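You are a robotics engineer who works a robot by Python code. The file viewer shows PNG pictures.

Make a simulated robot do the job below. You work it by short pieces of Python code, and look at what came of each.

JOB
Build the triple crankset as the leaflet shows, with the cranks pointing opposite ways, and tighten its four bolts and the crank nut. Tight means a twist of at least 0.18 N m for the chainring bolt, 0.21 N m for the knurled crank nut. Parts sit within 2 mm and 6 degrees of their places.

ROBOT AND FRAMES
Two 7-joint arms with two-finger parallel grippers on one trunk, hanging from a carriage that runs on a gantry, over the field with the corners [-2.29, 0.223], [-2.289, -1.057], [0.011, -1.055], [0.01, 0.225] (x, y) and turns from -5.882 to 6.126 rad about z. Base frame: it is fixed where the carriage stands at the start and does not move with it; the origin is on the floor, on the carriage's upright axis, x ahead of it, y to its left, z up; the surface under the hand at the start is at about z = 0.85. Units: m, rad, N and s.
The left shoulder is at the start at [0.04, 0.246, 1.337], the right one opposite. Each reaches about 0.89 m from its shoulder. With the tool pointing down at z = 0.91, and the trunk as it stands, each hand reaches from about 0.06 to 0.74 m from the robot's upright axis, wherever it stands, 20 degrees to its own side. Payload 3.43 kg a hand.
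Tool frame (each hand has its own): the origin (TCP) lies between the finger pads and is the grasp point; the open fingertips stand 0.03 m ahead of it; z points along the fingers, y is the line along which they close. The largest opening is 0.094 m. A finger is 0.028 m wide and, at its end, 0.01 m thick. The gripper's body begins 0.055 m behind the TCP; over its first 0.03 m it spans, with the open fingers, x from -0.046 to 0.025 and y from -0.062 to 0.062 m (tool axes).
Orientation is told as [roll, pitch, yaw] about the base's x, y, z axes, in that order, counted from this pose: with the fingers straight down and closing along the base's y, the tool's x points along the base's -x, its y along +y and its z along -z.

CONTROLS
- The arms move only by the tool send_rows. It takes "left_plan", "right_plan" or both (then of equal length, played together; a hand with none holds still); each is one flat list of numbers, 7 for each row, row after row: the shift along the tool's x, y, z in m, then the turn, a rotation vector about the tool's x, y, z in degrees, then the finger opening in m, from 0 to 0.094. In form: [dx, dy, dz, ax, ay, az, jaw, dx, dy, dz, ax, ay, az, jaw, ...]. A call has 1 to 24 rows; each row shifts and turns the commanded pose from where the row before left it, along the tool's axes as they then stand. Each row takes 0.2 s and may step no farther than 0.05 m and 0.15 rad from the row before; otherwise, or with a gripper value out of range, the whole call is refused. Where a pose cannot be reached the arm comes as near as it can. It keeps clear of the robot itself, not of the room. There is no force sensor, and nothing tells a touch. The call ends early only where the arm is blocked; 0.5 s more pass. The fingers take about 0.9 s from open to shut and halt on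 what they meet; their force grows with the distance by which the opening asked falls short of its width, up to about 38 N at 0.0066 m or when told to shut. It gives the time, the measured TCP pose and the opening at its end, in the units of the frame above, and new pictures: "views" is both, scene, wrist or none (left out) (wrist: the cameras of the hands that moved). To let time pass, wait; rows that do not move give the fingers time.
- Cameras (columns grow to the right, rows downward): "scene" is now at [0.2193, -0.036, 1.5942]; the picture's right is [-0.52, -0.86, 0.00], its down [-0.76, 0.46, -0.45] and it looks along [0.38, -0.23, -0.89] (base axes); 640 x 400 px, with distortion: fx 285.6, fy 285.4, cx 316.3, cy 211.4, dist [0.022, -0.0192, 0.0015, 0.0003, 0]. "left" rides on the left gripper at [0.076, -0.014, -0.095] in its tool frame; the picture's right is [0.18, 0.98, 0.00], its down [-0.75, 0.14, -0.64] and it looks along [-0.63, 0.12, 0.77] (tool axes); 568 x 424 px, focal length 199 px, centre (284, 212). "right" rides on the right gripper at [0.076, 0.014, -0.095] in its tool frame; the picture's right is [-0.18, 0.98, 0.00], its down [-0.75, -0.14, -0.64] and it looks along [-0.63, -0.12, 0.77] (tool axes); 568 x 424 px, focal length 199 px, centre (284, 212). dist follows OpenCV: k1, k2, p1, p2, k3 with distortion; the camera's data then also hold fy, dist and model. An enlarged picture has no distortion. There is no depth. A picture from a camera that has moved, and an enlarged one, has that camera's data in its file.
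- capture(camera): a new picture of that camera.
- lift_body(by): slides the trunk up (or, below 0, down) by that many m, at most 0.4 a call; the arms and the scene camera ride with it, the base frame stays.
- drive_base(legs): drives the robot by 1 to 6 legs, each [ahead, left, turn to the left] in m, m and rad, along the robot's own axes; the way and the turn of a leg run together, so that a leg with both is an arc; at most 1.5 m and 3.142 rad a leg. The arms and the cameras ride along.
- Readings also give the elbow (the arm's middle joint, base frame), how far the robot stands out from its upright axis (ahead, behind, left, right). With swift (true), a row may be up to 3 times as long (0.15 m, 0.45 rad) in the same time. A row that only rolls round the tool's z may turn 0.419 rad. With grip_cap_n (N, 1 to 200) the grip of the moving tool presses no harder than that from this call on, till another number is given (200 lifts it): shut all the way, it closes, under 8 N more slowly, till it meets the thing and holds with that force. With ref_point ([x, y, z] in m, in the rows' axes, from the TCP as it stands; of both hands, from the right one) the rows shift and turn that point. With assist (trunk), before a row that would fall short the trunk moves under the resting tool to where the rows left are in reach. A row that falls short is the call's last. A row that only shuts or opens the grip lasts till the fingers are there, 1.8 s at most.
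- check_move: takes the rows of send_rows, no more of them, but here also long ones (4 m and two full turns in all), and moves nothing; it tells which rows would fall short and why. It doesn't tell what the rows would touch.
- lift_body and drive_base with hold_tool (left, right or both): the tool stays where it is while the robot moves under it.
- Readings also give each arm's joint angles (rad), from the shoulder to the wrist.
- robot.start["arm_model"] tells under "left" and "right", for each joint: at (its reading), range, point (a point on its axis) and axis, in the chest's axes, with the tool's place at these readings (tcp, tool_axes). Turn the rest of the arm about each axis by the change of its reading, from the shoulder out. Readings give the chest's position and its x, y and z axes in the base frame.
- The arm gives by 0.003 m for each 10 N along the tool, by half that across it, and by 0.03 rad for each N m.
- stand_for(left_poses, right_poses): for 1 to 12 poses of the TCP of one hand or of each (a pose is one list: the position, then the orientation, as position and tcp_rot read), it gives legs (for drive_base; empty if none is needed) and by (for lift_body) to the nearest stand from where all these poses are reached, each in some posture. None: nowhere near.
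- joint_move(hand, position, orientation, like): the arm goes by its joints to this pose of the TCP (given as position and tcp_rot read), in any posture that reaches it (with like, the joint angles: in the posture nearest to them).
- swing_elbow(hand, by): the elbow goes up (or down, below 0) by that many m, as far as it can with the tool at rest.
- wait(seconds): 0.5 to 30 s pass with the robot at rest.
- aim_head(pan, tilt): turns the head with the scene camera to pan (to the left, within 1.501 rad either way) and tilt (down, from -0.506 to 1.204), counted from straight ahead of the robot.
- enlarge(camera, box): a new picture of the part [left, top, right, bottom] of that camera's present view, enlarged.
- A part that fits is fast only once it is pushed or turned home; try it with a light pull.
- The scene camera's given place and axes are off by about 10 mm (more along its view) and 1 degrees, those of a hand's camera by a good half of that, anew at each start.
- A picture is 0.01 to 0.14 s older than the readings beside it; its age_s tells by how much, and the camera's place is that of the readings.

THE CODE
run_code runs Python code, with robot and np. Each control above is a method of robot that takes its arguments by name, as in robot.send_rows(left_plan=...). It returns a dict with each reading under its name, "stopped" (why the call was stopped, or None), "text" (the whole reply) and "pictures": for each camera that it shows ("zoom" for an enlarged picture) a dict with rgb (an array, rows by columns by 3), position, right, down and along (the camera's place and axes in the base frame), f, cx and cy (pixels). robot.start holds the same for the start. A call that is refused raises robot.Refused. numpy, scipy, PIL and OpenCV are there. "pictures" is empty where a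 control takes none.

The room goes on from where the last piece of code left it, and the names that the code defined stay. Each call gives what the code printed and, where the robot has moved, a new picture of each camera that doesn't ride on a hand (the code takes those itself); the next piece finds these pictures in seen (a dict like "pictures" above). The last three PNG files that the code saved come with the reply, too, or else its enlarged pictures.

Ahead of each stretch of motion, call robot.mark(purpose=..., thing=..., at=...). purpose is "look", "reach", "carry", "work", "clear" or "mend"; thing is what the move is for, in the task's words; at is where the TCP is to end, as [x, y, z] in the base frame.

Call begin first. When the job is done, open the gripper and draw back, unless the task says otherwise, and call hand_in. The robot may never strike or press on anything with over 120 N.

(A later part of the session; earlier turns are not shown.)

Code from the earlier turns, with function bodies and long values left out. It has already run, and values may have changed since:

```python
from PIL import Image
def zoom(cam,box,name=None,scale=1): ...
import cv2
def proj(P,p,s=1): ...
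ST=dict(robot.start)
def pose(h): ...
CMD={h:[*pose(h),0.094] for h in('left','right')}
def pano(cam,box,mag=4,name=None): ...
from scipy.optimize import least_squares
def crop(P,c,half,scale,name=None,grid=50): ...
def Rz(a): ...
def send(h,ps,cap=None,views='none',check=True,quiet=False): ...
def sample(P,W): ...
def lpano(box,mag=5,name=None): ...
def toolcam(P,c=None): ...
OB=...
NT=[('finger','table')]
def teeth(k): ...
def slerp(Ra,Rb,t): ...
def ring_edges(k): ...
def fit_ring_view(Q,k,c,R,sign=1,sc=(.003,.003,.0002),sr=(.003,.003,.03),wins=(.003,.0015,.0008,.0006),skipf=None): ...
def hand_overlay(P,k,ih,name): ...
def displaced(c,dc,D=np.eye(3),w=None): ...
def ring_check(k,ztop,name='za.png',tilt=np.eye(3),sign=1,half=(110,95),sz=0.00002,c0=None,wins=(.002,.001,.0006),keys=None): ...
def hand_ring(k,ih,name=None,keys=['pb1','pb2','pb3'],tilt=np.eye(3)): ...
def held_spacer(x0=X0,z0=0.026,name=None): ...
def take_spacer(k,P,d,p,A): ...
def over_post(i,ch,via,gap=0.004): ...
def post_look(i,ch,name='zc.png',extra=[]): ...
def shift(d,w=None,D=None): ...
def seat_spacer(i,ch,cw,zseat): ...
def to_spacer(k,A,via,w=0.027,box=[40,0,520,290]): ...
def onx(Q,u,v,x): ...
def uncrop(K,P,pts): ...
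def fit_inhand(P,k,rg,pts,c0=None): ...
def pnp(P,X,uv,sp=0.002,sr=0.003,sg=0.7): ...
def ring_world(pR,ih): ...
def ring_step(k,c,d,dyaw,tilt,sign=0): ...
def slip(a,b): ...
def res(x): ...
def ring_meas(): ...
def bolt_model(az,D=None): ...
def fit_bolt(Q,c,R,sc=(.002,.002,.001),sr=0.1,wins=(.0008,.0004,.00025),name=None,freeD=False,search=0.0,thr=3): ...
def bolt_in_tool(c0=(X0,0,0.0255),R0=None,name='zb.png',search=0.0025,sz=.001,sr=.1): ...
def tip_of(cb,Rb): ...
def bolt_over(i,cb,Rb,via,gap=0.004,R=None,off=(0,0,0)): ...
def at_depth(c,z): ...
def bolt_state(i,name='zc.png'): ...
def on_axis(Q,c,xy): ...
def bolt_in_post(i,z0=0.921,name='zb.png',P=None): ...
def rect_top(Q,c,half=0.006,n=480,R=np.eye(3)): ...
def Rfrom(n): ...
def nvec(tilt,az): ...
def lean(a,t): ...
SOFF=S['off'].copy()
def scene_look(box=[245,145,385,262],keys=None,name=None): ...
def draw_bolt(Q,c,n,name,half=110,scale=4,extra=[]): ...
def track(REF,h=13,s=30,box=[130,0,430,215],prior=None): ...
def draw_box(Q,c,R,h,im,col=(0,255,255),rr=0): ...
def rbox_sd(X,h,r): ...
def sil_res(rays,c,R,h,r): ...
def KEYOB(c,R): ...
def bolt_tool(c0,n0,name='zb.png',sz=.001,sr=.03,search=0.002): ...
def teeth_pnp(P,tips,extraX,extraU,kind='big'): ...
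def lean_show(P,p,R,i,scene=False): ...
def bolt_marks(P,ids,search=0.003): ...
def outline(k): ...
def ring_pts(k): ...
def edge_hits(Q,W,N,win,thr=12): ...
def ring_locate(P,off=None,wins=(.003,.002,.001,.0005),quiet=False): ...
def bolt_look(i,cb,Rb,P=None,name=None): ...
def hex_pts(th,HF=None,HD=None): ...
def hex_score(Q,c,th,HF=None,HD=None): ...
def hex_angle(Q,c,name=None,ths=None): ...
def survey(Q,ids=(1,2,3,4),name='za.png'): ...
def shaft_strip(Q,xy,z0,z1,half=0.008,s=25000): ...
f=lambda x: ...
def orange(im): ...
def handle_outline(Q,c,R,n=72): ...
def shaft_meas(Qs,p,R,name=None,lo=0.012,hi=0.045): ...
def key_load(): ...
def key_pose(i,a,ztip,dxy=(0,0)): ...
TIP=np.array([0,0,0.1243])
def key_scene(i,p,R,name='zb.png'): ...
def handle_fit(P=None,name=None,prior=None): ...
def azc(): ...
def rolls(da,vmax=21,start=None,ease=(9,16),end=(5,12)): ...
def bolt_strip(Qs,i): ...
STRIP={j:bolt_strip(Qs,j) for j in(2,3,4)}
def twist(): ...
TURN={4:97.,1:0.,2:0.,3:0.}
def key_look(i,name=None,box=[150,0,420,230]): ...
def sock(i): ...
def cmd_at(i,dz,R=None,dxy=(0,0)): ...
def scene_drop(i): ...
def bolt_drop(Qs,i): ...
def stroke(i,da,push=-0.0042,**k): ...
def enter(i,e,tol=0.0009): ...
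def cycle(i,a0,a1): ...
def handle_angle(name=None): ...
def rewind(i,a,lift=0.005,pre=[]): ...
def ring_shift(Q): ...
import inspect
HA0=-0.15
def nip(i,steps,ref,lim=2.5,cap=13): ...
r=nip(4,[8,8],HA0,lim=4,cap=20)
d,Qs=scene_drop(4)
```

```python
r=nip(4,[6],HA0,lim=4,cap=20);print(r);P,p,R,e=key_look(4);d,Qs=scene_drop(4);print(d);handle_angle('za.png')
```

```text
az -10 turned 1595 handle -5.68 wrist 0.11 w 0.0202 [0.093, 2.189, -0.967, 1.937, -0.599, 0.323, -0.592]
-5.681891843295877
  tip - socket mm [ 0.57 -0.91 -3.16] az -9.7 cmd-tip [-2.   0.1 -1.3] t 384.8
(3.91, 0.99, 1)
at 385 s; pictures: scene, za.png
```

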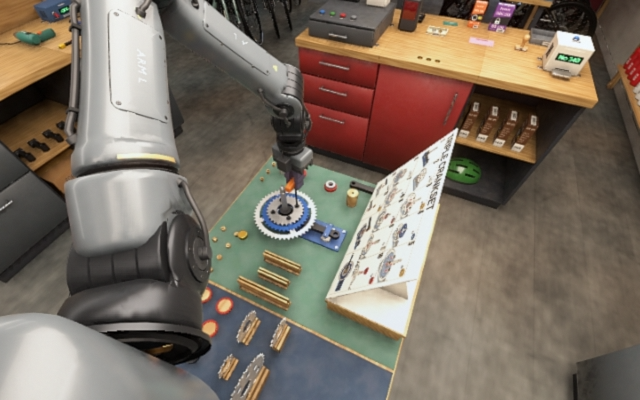

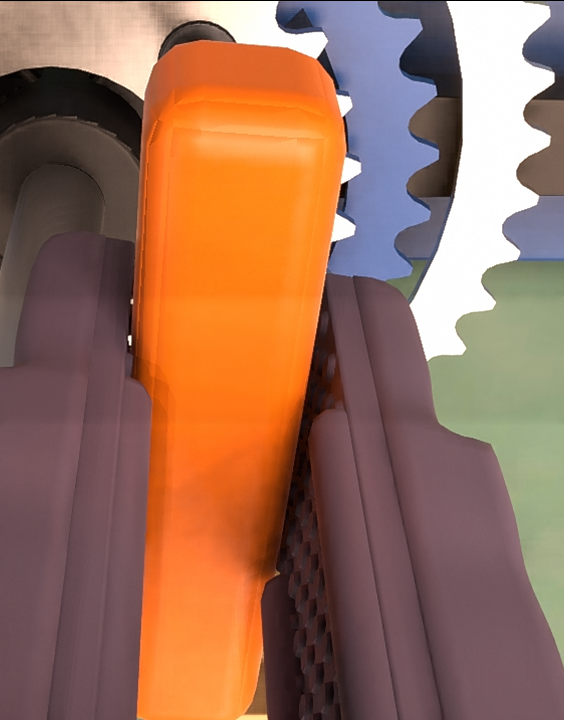

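```python
send('left',rolls(17,ease=(6,),end=(4,)),quiet=True,check=False)
print(handle_angle('za.png')-HA0,twist(),ST['left_width']);P,p,R,e=key_look(4)
print(list(OB.keys()));print(NT);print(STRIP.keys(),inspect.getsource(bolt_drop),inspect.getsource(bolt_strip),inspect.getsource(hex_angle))
```

```text
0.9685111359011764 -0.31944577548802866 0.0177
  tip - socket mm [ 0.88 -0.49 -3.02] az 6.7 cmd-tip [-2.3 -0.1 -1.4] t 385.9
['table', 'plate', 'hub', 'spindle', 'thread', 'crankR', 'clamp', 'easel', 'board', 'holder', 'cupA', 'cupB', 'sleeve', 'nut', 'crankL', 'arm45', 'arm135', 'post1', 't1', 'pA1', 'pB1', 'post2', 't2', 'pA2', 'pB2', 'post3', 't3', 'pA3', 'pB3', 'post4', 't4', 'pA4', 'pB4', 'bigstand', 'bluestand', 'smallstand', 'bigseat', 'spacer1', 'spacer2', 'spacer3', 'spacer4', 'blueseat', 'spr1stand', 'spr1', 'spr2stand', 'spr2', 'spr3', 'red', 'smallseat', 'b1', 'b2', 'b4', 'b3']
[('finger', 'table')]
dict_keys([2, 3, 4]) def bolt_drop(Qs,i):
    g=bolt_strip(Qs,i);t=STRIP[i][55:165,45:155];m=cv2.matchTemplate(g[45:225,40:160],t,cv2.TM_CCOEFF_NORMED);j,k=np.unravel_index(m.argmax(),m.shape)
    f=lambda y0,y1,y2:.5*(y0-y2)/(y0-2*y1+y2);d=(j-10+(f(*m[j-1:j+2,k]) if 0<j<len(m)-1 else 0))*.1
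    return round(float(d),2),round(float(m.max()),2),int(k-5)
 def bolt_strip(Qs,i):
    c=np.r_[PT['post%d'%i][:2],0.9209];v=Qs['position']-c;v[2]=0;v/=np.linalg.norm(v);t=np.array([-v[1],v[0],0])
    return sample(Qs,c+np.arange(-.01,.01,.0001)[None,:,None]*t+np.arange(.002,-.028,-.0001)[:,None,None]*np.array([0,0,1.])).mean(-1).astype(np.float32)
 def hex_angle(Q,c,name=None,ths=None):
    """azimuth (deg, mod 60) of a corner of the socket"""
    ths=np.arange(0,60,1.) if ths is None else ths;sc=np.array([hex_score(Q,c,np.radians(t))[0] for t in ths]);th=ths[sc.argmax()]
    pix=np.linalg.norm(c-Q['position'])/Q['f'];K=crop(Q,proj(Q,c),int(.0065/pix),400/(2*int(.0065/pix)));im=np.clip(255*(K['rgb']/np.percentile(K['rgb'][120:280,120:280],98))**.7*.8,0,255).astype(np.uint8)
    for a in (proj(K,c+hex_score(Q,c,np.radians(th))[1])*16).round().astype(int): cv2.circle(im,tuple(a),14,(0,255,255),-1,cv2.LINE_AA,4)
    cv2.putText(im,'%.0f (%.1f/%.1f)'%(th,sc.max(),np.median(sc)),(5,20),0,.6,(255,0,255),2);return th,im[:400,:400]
at 386 s; pictures: scene, za.png
```

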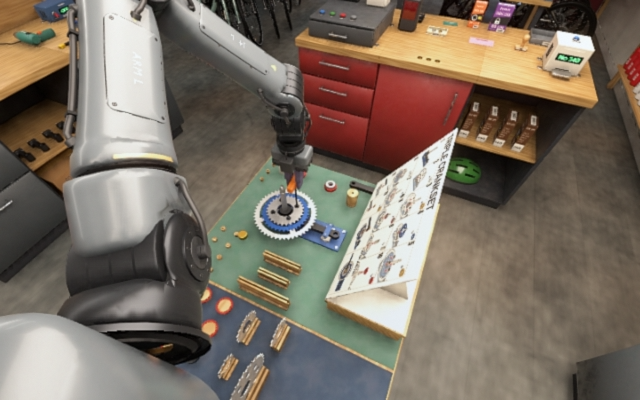

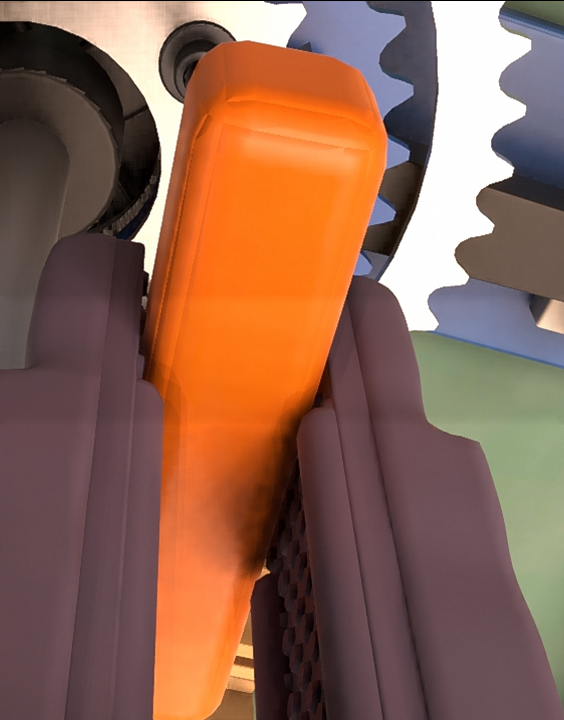

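```python
send('left',rolls(5,ease=(3,),end=(2.1,)),quiet=True,check=False)
print(handle_angle('za.png')-HA0,twist(),ST['left_width']);P,p,R,e=key_look(4)
```

```text
0.7638833519258819 -0.6786883771967835 0.0177
  tip - socket mm [ 0.67 -0.47 -2.98] az 11.3 cmd-tip [-2.1 -0.1 -1.5] t 386.6
at 387 s; pictures: scene, za.png
```

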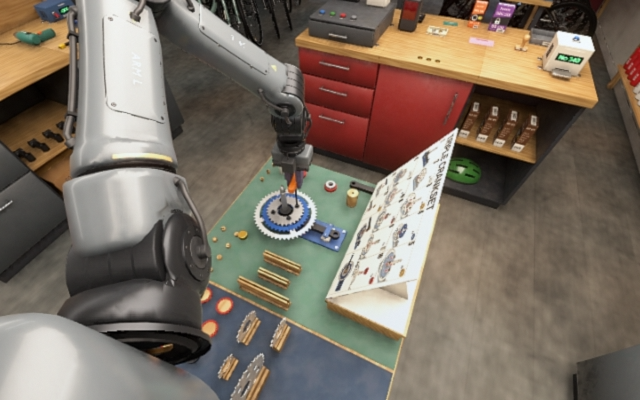

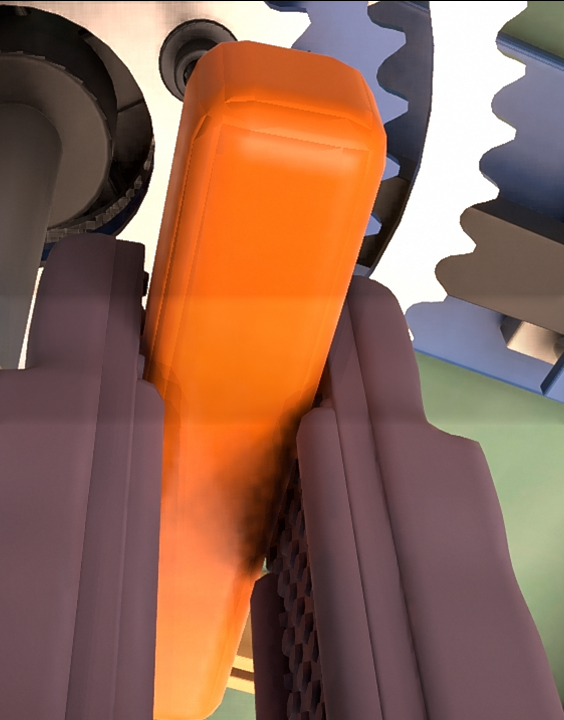

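```python
send('left',rolls(6,ease=(3.5,),end=(2.6,)),quiet=True,check=False)
print(handle_angle('za.png')-HA0,twist(),ST['left_width']);P,p,R,e=key_look(4)
```

```text
0.86619724391353 -0.8346042633646357 0.0173
  tip - socket mm [ 0.47 -0.46 -2.96] az 17.0 cmd-tip [-1.9 -0.1 -1.5] t 387.3
at 387 s; pictures: scene, za.png
```

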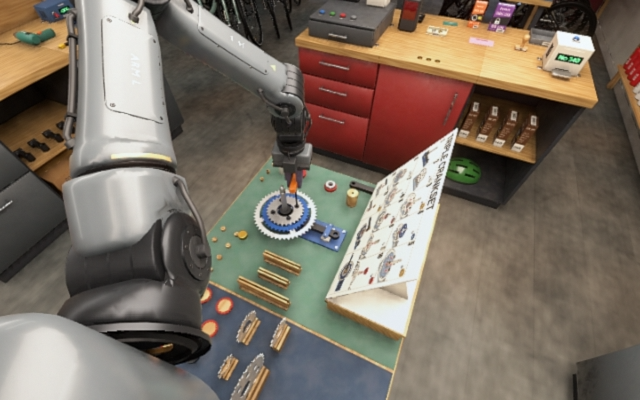

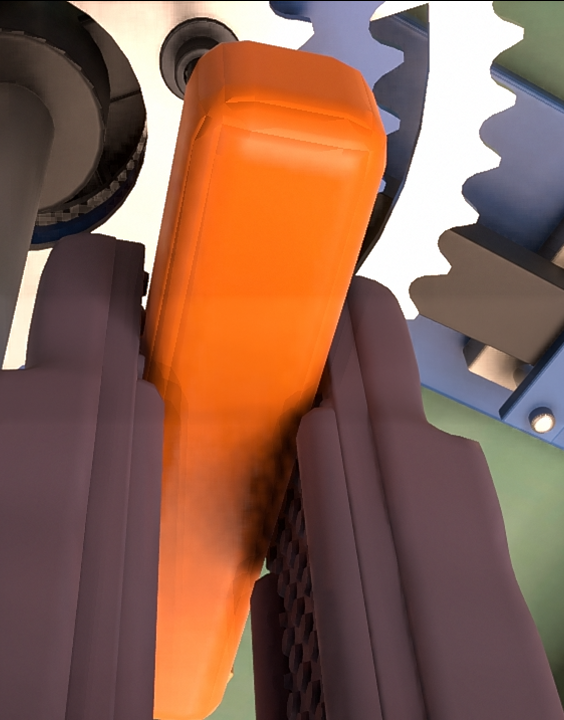

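```python
Z=zoom('left',[268,122,298,148]);im=Z['rgb'].astype(float);print(im.shape)
g=np.clip(255*(im/110)**.8,0,255).astype(np.uint8);Image.fromarray(g).resize((g.shape[1]*2,g.shape[0]*2),Image.LANCZOS).save('za.png')
d,Qs=scene_drop(4);print(d);K=crop(Qs,proj(Qs,sock(4)),30,14)['rgb'].astype(float);Image.fromarray(np.clip(255*(K/130)**.8,0,255).astype(np.uint8)).save('zb.png')
```

```text
(424, 568, 3)
(3.51, 0.99, 1)
at 387 s; pictures: za.png, zb.png
```

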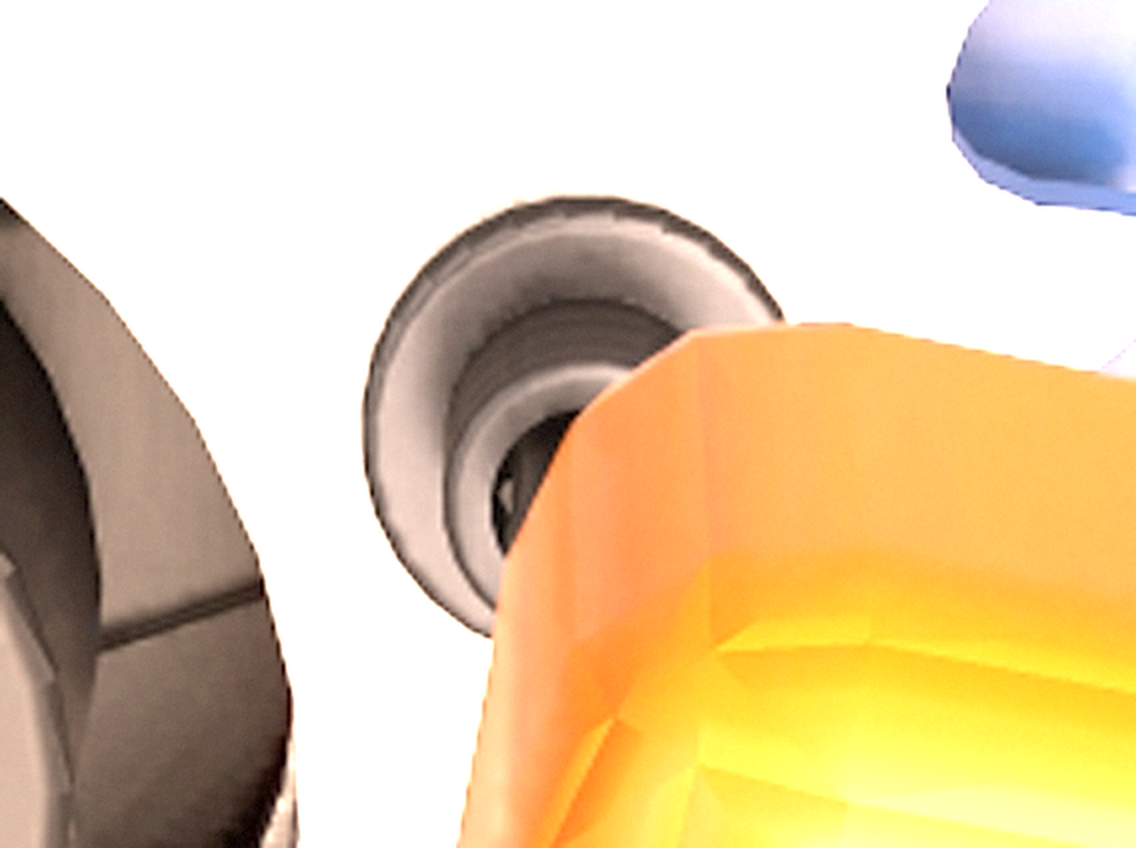

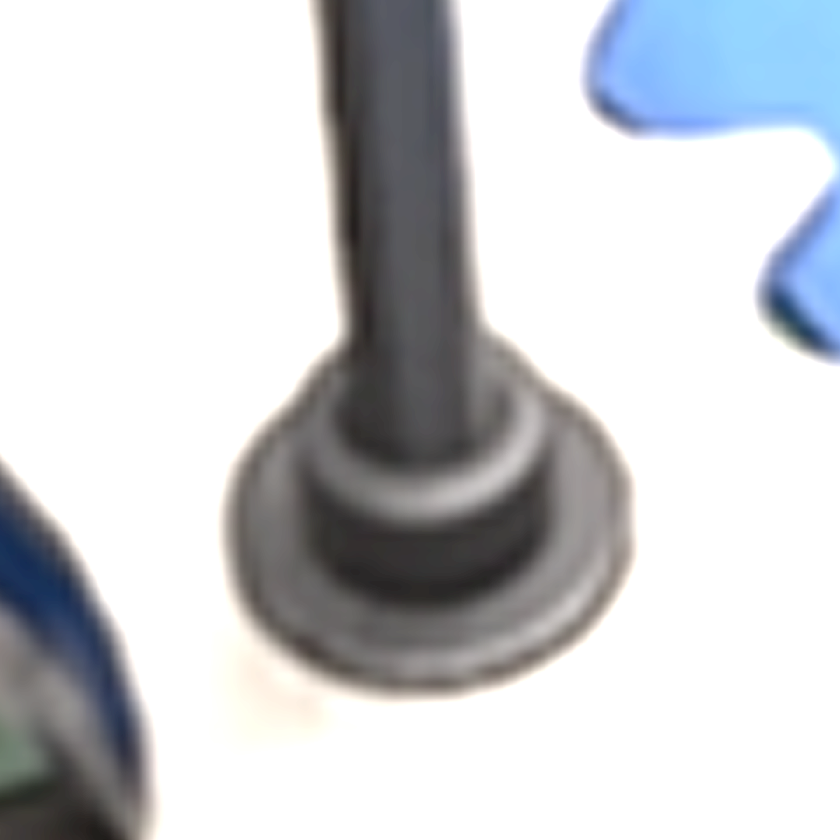

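```python
for k in range(3):
    S=pano('scene',[245,160,352,245],6);Qs=ring_locate(S,off=SOFF,wins=(.003,.002,.001,.0007));print([bolt_drop(Qs,i) for i in(2,3,4)])
print(SOFF*1000, S['position'])
```

```text
scene off [ 1.   2.6 -0.8 -1.3 -0.4  0.9] edges 476
[(-0.2, 0.99, -1), (-0.28, 1.0, -1), (3.52, 0.99, 0)]
  scene off [ 1.1  2.5 -0.9 -1.2 -0.4  0.9] edges 478
[(-0.2, 0.99, -1), (-0.3, 1.0, 0), (3.52, 0.99, 0)]
  scene off [ 1.1  2.6 -0.8 -1.3 -0.4  0.9] edges 479
[(-0.2, 0.99, -1), (-0.28, 1.0, -1), (3.52, 0.99, 0)]
[ 0.4446  1.4749  0.6123 -0.2178  0.4271  0.2843] [ 0.1706 -0.4604  1.6088]
at 387 s; pictures: 2915_zoom.png, 2916_zoom.png, 2917_zoom.png
```

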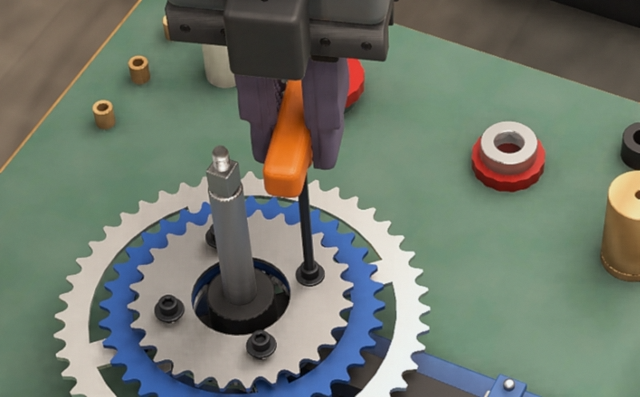

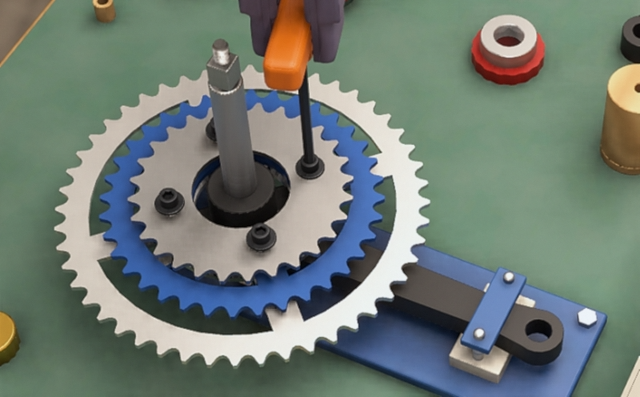

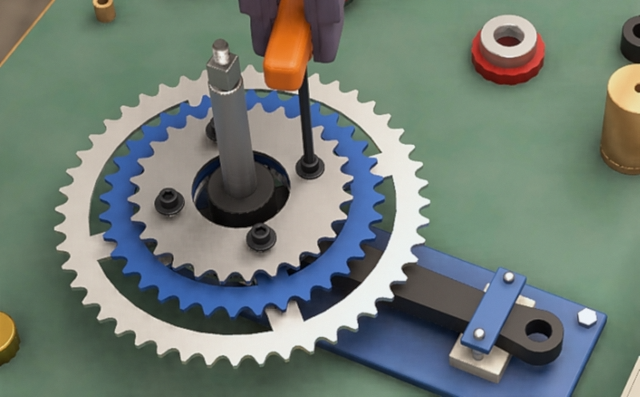

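```python
robot.mark(purpose='mend',thing='chainring bolt',at=[float(v) for v in CMD['left'][0]])
def head_pic(name=None):
    Z=zoom('left',[268,122,298,148]);g=np.clip(255*(Z['rgb']/110.)**.8,0,255).astype(np.uint8)[70:340,160:420];g=cv2.resize(g,None,fx=2,fy=2,interpolation=cv2.INTER_CUBIC)
    if name: Image.fromarray(g).save(name)
    return g
HP=[head_pic()];TURN[4]=1595-28
for st in (7,12):
    r=nip(4,[st],HA0,lim=4,cap=20);HP.append(head_pic());print(scene_drop(4)[0])
P,p,R,e=key_look(4)
Image.fromarray(np.hstack(HP)).save('zb.png')
```

```text
az 11 turned 1574 handle -0.16 wrist 0.72 w 0.0173 [0.159, 2.161, -0.977, 1.936, -0.668, 0.307, -0.239]
(3.67, 0.99, 0)
   az -1 turned 1586 handle -0.16 wrist 0.16 w 0.0173 [0.122, 2.175, -0.969, 1.934, -0.635, 0.319, -0.447]
(3.68, 0.99, 1)
  tip - socket mm [-0.07 -0.56 -2.96] az -0.8 cmd-tip [-1.4 -0.2 -1.5] t 388.7
at 389 s; pictures: scene, za.png, zb.png
```

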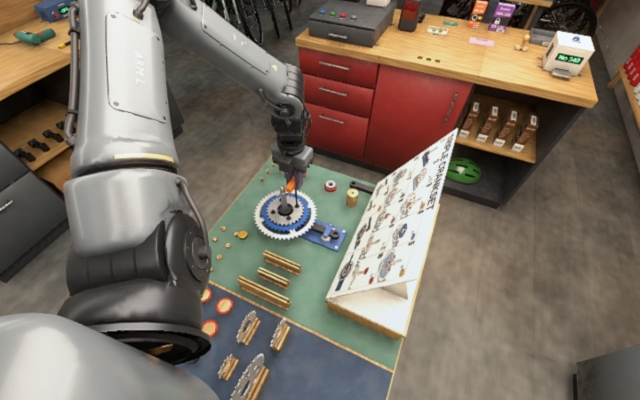

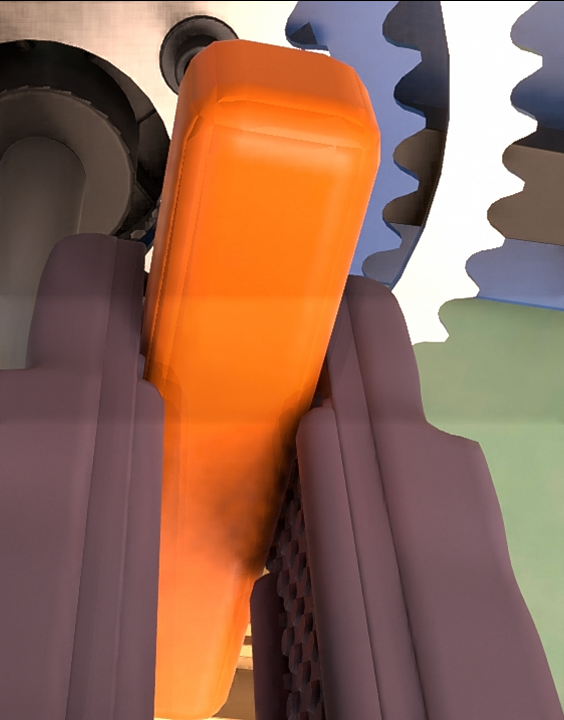

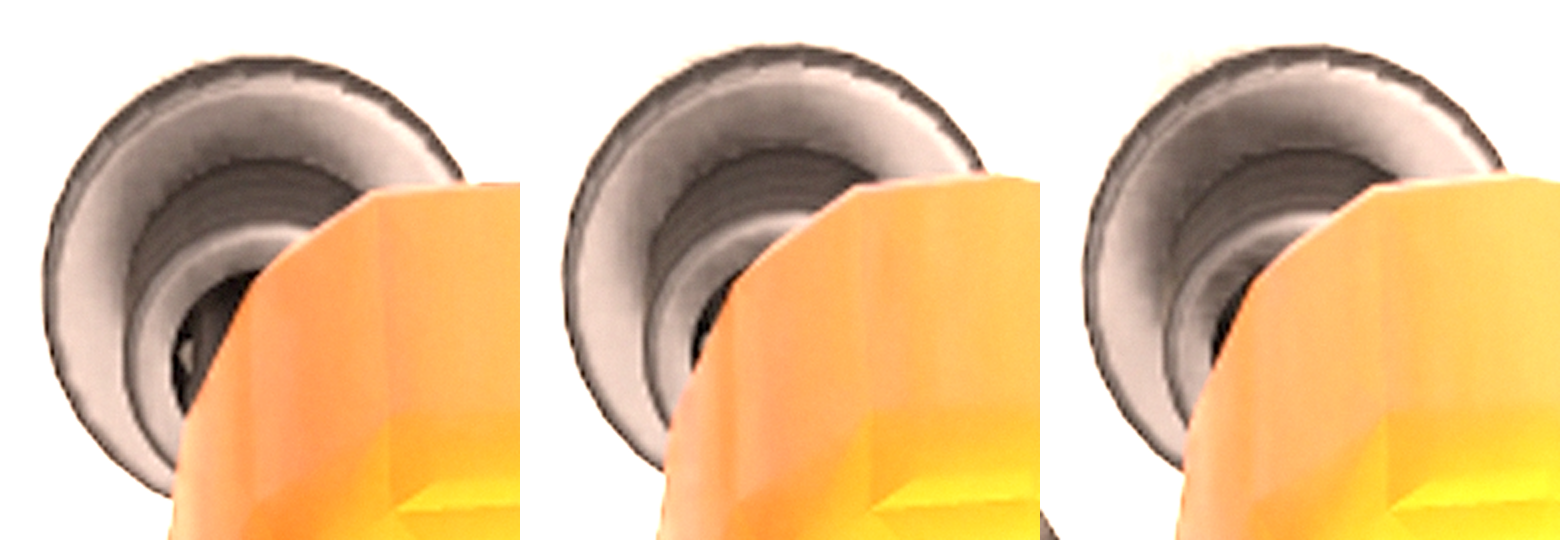

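```python
def flange_unwrap(g):
    G=g.astype(np.float32).mean(-1);m=(G<235)&(g[...,0].astype(int)-g[...,2]<70)
    ys,xs=[],[]
    cs,_=cv2.findContours(m.astype(np.uint8),cv2.RETR_EXTERNAL,cv2.CHAIN_APPROX_NONE);c=max(cs,key=len)[:,0].astype(float)
    ok=np.array([G[max(0,int(y)-8):int(y)+9,max(0,int(x)-8):int(x)+9].max()>250 for x,y in c]);c=c[ok&((c[:,1]<165)|(c[:,0]<140))&(c[:,1]<440)]
    (cx,cy),(a,b),an=cv2.fitEllipse(c.astype(np.float32));t=np.radians(an);A=np.array([[np.cos(t),-np.sin(t)],[np.sin(t),np.cos(t)]]);A=A@np.diag([a/2,b/2])@A.T
    th=np.radians(np.arange(-230,-20,.15));r=np.arange(1.05,.5,-.004);X=np.einsum('ij,jkl->ikl',A,np.array([r[:,None]*np.cos(th),r[:,None]*np.sin(th)]))
    return cv2.remap(g,(X[0]+cx).astype(np.float32),(X[1]+cy).astype(np.float32),cv2.INTER_CUBIC)
U=[flange_unwrap(g) for g in HP];im=np.vstack([cv2.resize(u[:70],None,fx=1,fy=3,interpolation=cv2.INTER_CUBIC) for u in U]);im[::10,::100]=(0,255,255);Image.fromarray(im).save('zb.png')
```

```text
at 389 s; pictures: zb.png
```

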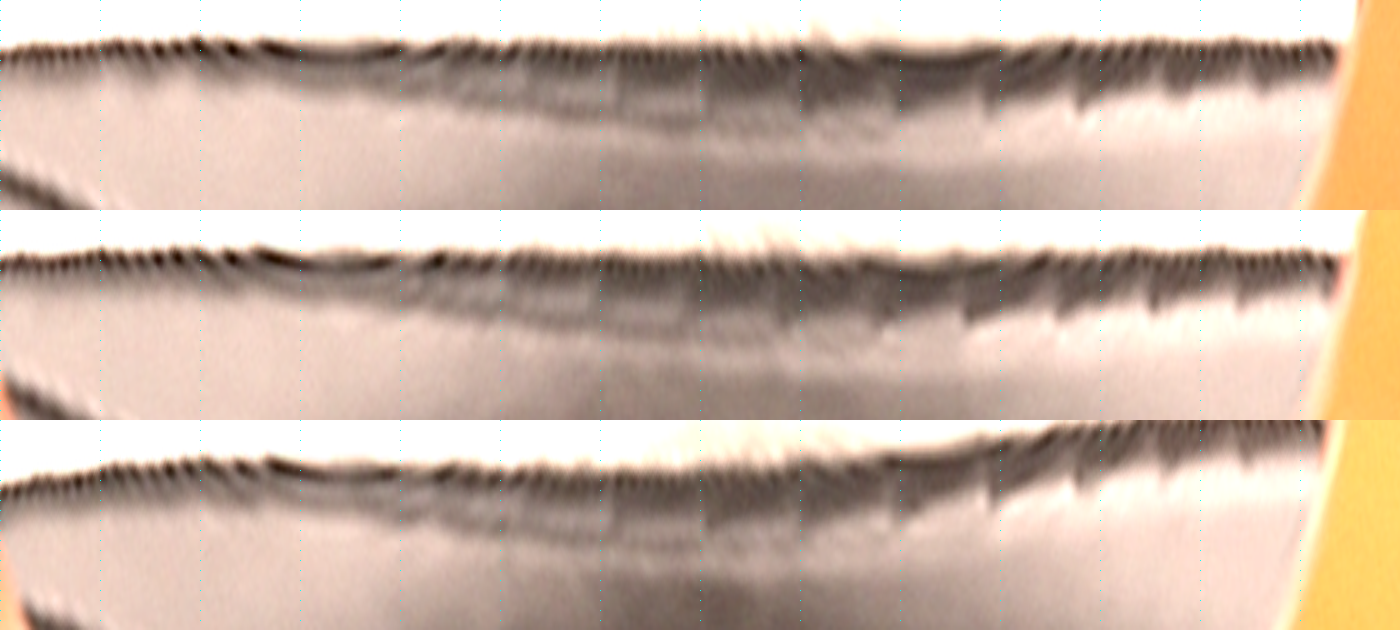

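```python
HP=[HP[-1]]
for st in (8,8):
    r=nip(4,[st],HA0,lim=1.0,cap=20);HP.append(head_pic());print(scene_drop(4)[0])
    if r: break
P,p,R,e=key_look(4)
def flange_unwrap(g):
    G=g.astype(np.float32).mean(-1);m=(G<190)&(g[...,0].astype(int)-g[...,2]<60)
    cs,_=cv2.findContours(m.astype(np.uint8),cv2.RETR_EXTERNAL,cv2.CHAIN_APPROX_NONE);c=np.vstack([k[:,0] for k in cs if len(k)>60]).astype(float)
    ok=np.array([(g[max(0,int(y)-6):int(y)+7,max(0,int(x)-6):int(x)+7].min(-1)>235).any() for x,y in c]);c=c[ok&((c[:,1]<150)|(c[:,0]<120))&(c[:,1]<430)]
    A=np.array([[228,-22],[-22,238.]]);s=least_squares(lambda x:(np.linalg.norm((c-x)@np.linalg.inv(A),axis=1)-1)*230,[270,290.],loss='cauchy');cx,cy=s.x
    th=np.radians(np.arange(-230,-20,.15));r=np.arange(1.1,.75,-.004);X=np.einsum('ij,jkl->ikl',A,np.array([r[:,None]*np.cos(th),r[:,None]*np.sin(th)]))
    return cv2.remap(g,(X[0]+cx).astype(np.float32),(X[1]+cy).astype(np.float32),cv2.INTER_CUBIC)
def show_hp(HP,name='zb.png'):
    im=np.vstack([cv2.resize(flange_unwrap(g),None,fx=1,fy=2,interpolation=cv2.INTER_CUBIC) for g in HP]);im[::10,::100]=(0,255,255);Image.fromarray(im).save(name)
show_hp(HP)
```

```text
az -9 turned 1594 handle -0.16 wrist -0.14 w 0.0173 [0.099, 2.183, -0.965, 1.936, -0.613, 0.323, -0.581]
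(3.69, 0.99, 1)
   az -17 turned 1602 handle -0.26 wrist -0.05 w 0.0173 [0.077, 2.194, -0.962, 1.939, -0.59, 0.326, -0.709]
(3.69, 0.99, 1)
  tip - socket mm [-0.29 -0.49 -3.16] az -16.8 cmd-tip [-1.2 -0.4 -1.3] t 390.1
at 390 s; pictures: scene, za.png, zb.png
```

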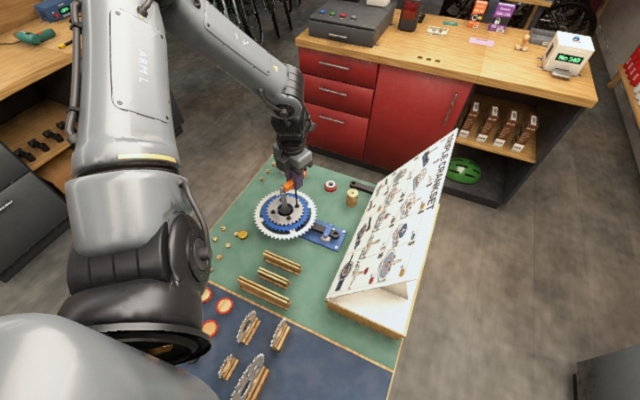

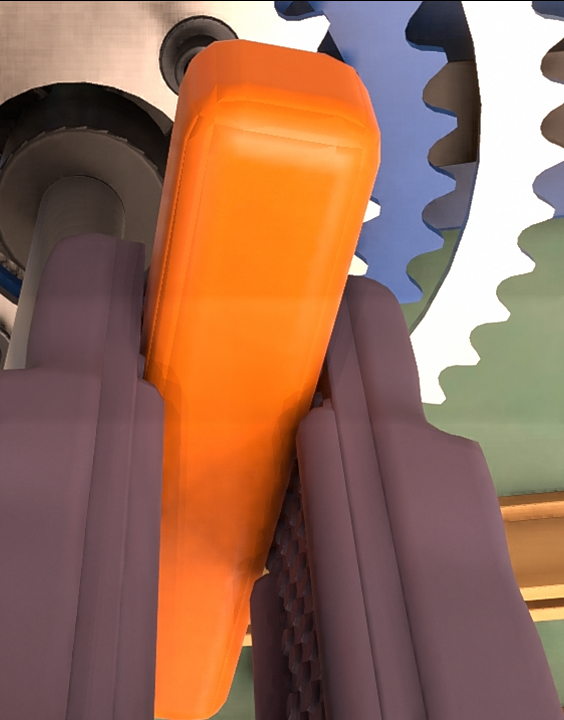

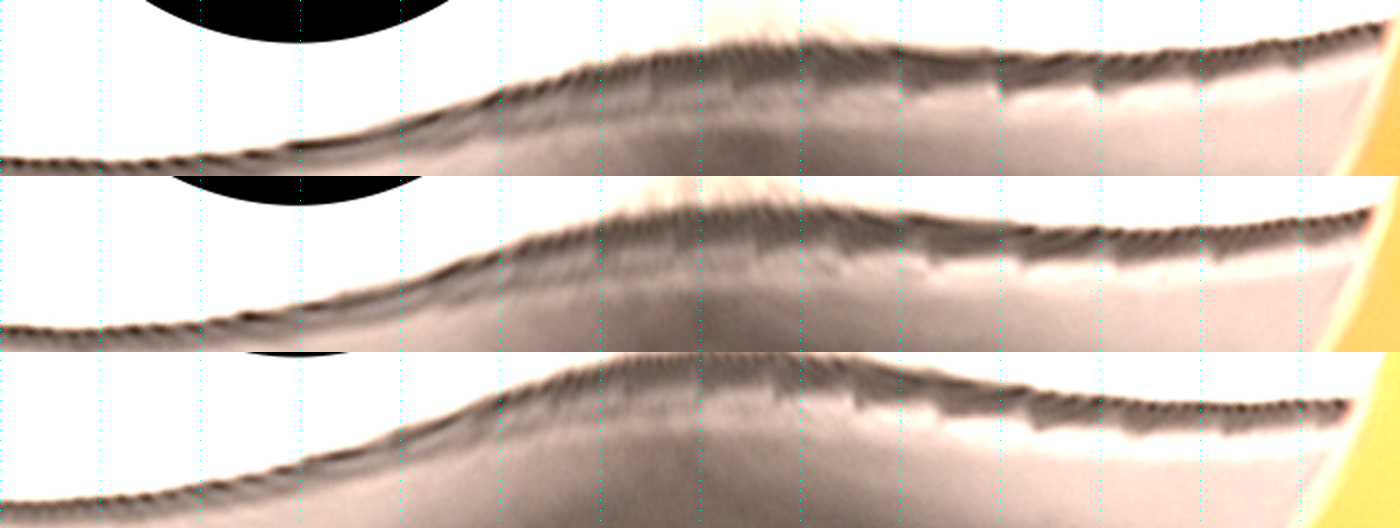

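```python
b=tuple(CMD['left']);pre=[(b[0],Rz(6)@b[1],0)]
P,p,R,e=rewind(4,112,lift=0.0058,pre=pre)
Qs=key_scene(4,p,R,'zb.png');print(handle_angle('za.png'),ST['left_width'])
```

```text
tip - socket mm [-0.93  1.64  2.68] az 112.1 cmd-tip [-2.1 -1.1 -1.3] t 392.9
  scene off [ 0.9  2.3 -1.4 -0.6 -0.8  1. ] edges 499
  shaft lateral -0.45 mm (n 120) along [ 0.52 -0.85] end -5.40 mm edge 4 el 51
-0.30694167596293914 0.017
at 393 s; pictures: scene, zb.png, za.png
```

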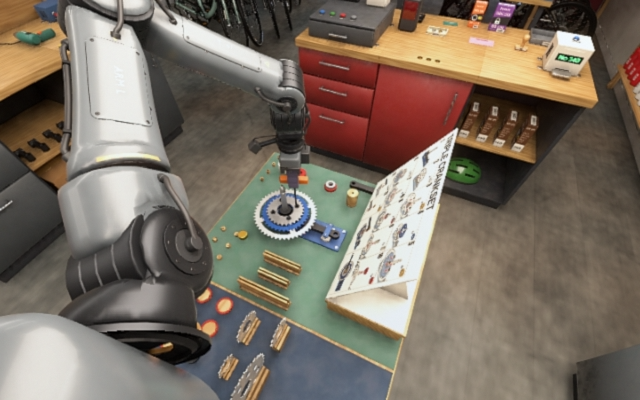

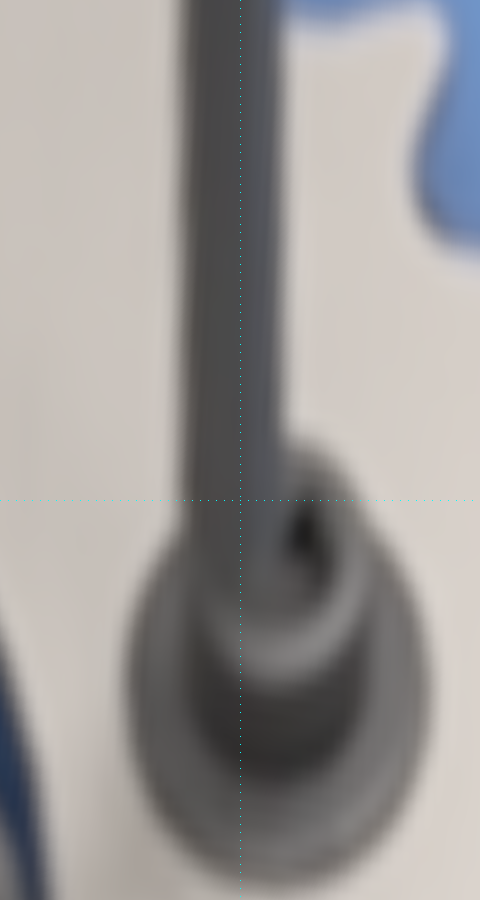

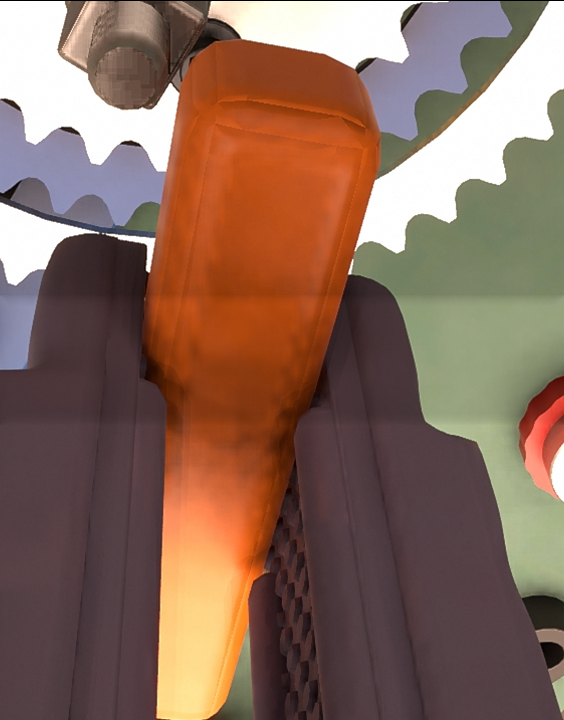

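```python
TIP[0]=0.0009
P,p,R,e=key_look(4)
try:
    P,p,R,e=enter(4,e)
except AssertionError as x: print(x)
Qs=key_scene(4,*key_look(4)[1:3],'zb.png');print(handle_angle('za.png'),twist())
```

```text
tip - socket mm [-1.04  1.92  2.69] az 112.1 cmd-tip [-2.1 -1.1 -1.3] t 392.9
  tip - socket mm [-0.54  0.01  1.4 ] az 111.9 cmd-tip [-1.7 -0.5 -1.2] t 393.3
  tip - socket mm [ 0.73  0.46 -2.75] az 111.9 cmd-tip [-2.8 -0.9 -1.8] t 394.2
  tip - socket mm [ 0.72  0.46 -2.73] az 111.9 cmd-tip [-2.7 -0.9 -1.9] t 394.2
  scene off [ 0.7  2.2 -1.6 -0.5 -1.3  0.9] edges 499
  shaft lateral -0.05 mm (n 120) along [ 0.52 -0.86] end -2.40 mm edge 9 el 52
-0.20462778397529277 -0.06752915498742991
at 394 s; pictures: scene, zb.png, za.png
```

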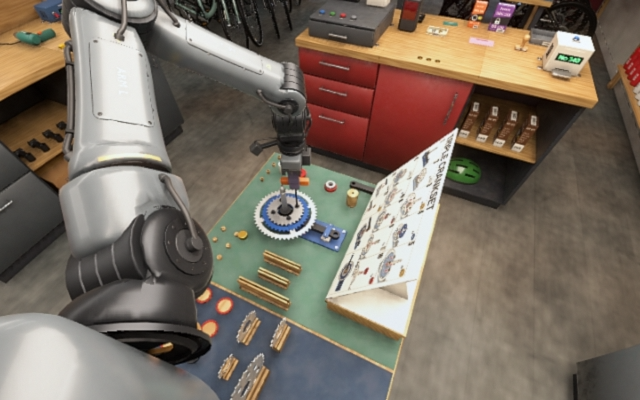

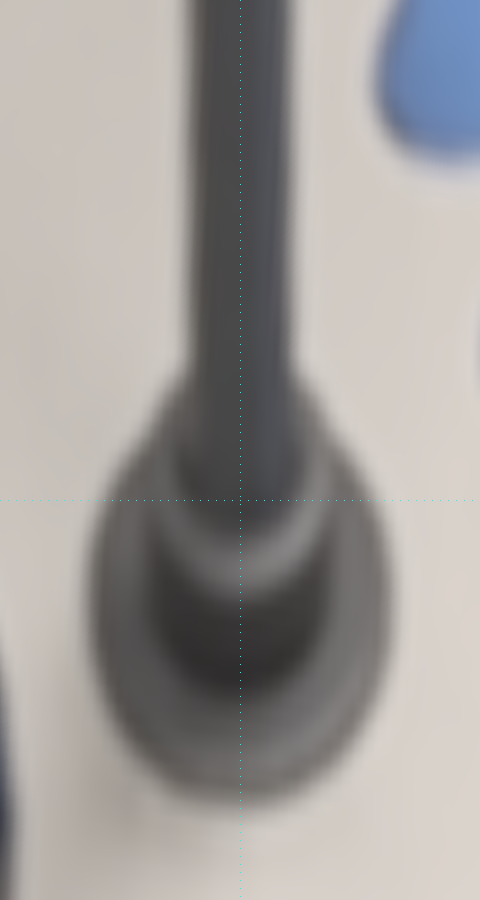

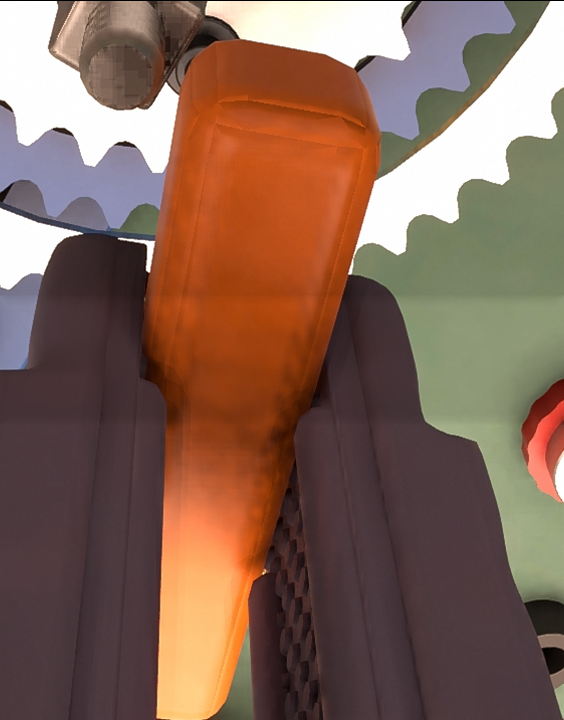

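```python
def flange_view(name=None):
    """flange seen square from above, in the hand's frame (x up in the picture)"""
    G=lpano([262,118,304,152],6);Q=toolcam(G);zf=TIP[2]-.003+.0052
    u=np.arange(-.009,.009,.00002);X=np.stack(np.broadcast_arrays(TIP[0]-u[:,None],u[None,:],zf),-1);g=sample(Q,X)
    g=np.clip(255*(g/110.)**.8,0,255).astype(np.uint8)
    if name: Image.fromarray(g).save(name)
    return g
g=flange_view('za.png')
```

```text
at 394 s; pictures: za.png
```

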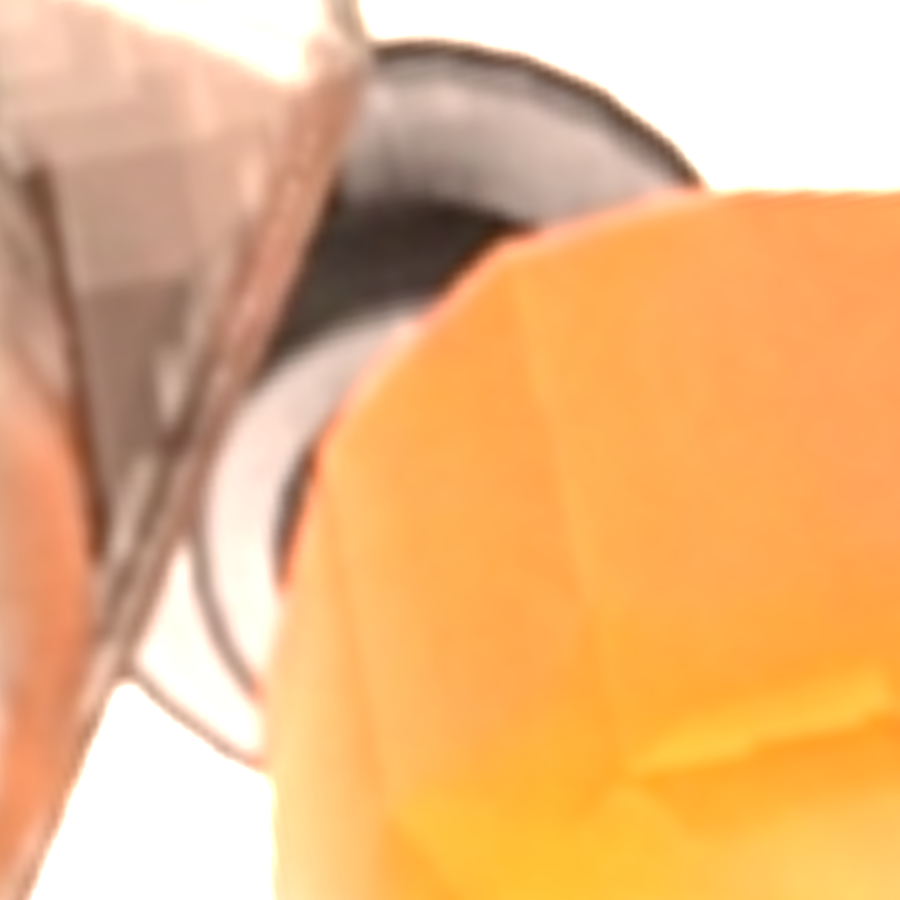

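```python
def flange_view():
    Z=zoom('left',[264,119,302,150]);p,R=pose('left');Z['cam']='left';Q=toolcam(Z);zf=TIP[2]-.003+.0061
    u=np.arange(-.009,.009,.00004);X=np.stack(np.broadcast_arrays(TIP[0]-u[:,None],u[None,:],zf),-1);g=sample(Q,X)
    return np.clip(255*(g/110.)**.8,0,255).astype(np.uint8)
HA0=-0.2;TURN[4]=1550;FV=[]
for st in (17,9,9,9):
    r=nip(4,[st],HA0,lim=0.95,cap=20);FV.append((azc(),flange_view()));print(scene_drop(4)[0])
    if r: break
P,p,R,e=key_look(4);Image.fromarray(np.hstack([g for a,g in FV])).save('zb.png')
```

```text
az 95 turned 1567 handle -0.00 wrist 0.26 w 0.0173 [0.387, 2.073, -1.035, 1.913, -0.874, 0.253, 1.141]
(3.68, 0.99, 1)
   az 86 turned 1576 handle -0.41 wrist 0.72 w 0.0173 [0.368, 2.082, -1.03, 1.916, -0.853, 0.257, 1.0]
(3.84, 0.99, 1)
   az 77 turned 1585 handle -0.41 wrist 0.96 w 0.0173 [0.346, 2.091, -1.025, 1.916, -0.833, 0.267, 0.85]
(3.98, 0.99, 0)
   az 68 turned 1594 handle -0.93 wrist 1.25 w 0.0177 [0.321, 2.096, -1.018, 1.916, -0.817, 0.274, 0.703]
(3.98, 0.99, 0)
  tip - socket mm [ 0.49 -0.22 -2.75] az 69.5 cmd-tip [-1.8 -0.2 -1.8] t 396.9
at 397 s; pictures: scene, za.png, zb.png
```

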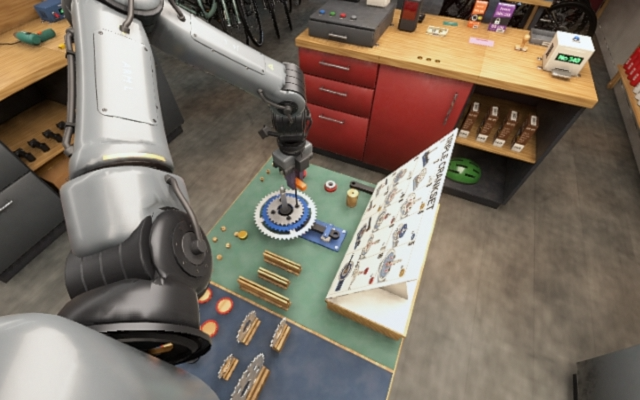

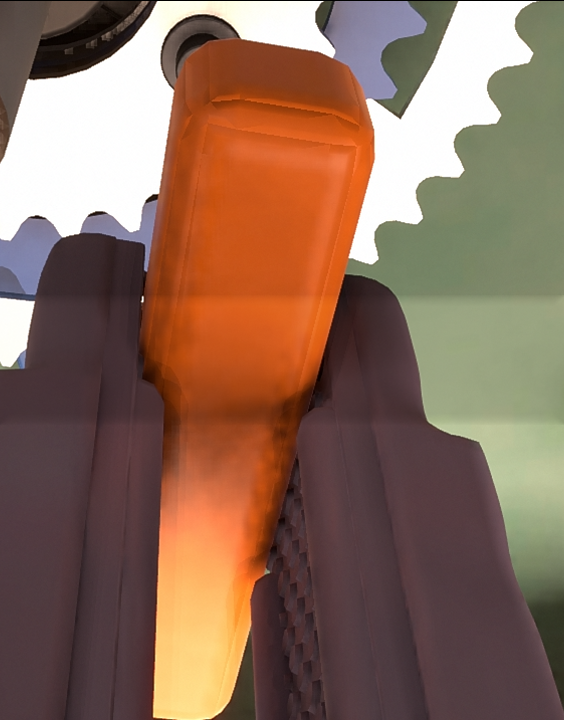

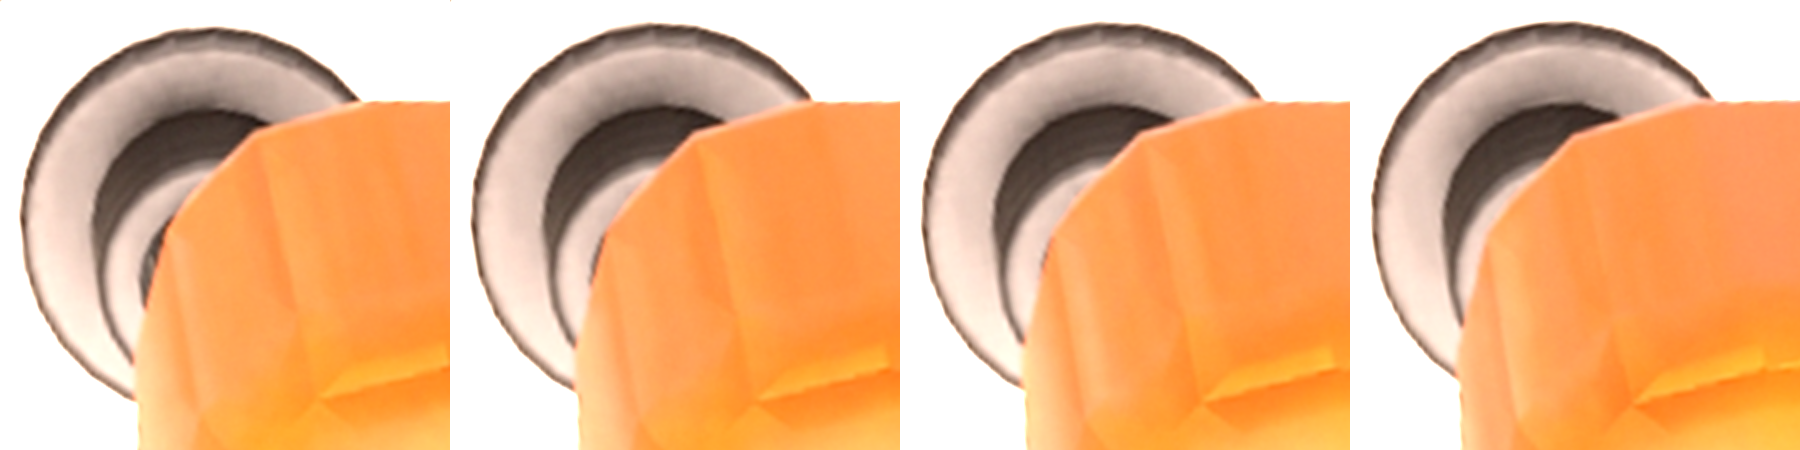

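```python
robot.mark(purpose='clear',thing='chainring bolt',at=[float(v) for v in CMD['left'][0]+[0,0,.02]])
send('left',rolls(6,ease=(3.5,),end=(2.6,)),quiet=True,check=False)
print(handle_angle('za.png')-HA0,twist(),ST['left_width']);P,p,R,e=key_look(4);FV.append((azc(),flange_view()));print(scene_drop(4)[0])
def facets(FV,name='zb.png'):
    out=[]
    for a,g in FV:
        G=g.astype(np.float32).mean(-1);th=np.radians(np.arange(-215,-50,1.));r=np.arange(170,222,.5);c0=np.array([220.,222.])
        v=cv2.remap(G,(c0[0]+r[:,None]*np.cos(th)).astype(np.float32),(c0[1]+r[:,None]*np.sin(th)).astype(np.float32),cv2.INTER_LINEAR,borderValue=255);k=(v[4:]-v[:-4]).argmax(0)+2
        X=c0+r[k][:,None]*np.stack([np.cos(th),np.sin(th)],1);s=least_squares(lambda x:np.linalg.norm(X-x[:2],axis=1)-x[2],[*c0,198],loss='cauchy');cx,cy,rr=s.x
        azw=np.arange(260,-100,-.2);th=np.radians(-90-(azw-a));r=rr+np.arange(8,-32,-.4)
        u=cv2.remap(g,(cx+r[:,None]*np.cos(th)).astype(np.float32),(cy+r[:,None]*np.sin(th)).astype(np.float32),cv2.INTER_CUBIC);u=np.clip((u.astype(float)-40)*1.5,0,255).astype(np.uint8);cv2.putText(u,'%.0f'%a,(5,20),0,.7,(0,255,0),2);out.append(u)
    im=np.vstack(out);im[::10,::50]=(0,255,255);Image.fromarray(im[:,300:1300]).resize((1800,int(im.shape[0]*1.8))).save(name)
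facets(FV)
```

```text
-0.00462778397529276 -0.6274456738462222 0.0172
  tip - socket mm [ 0.42 -0.17 -2.78] az 73.3 cmd-tip [-1.9 -0.3 -1.8] t 397.5
(3.96, 0.99, 0)
at 398 s; pictures: scene, za.png, zb.png
```

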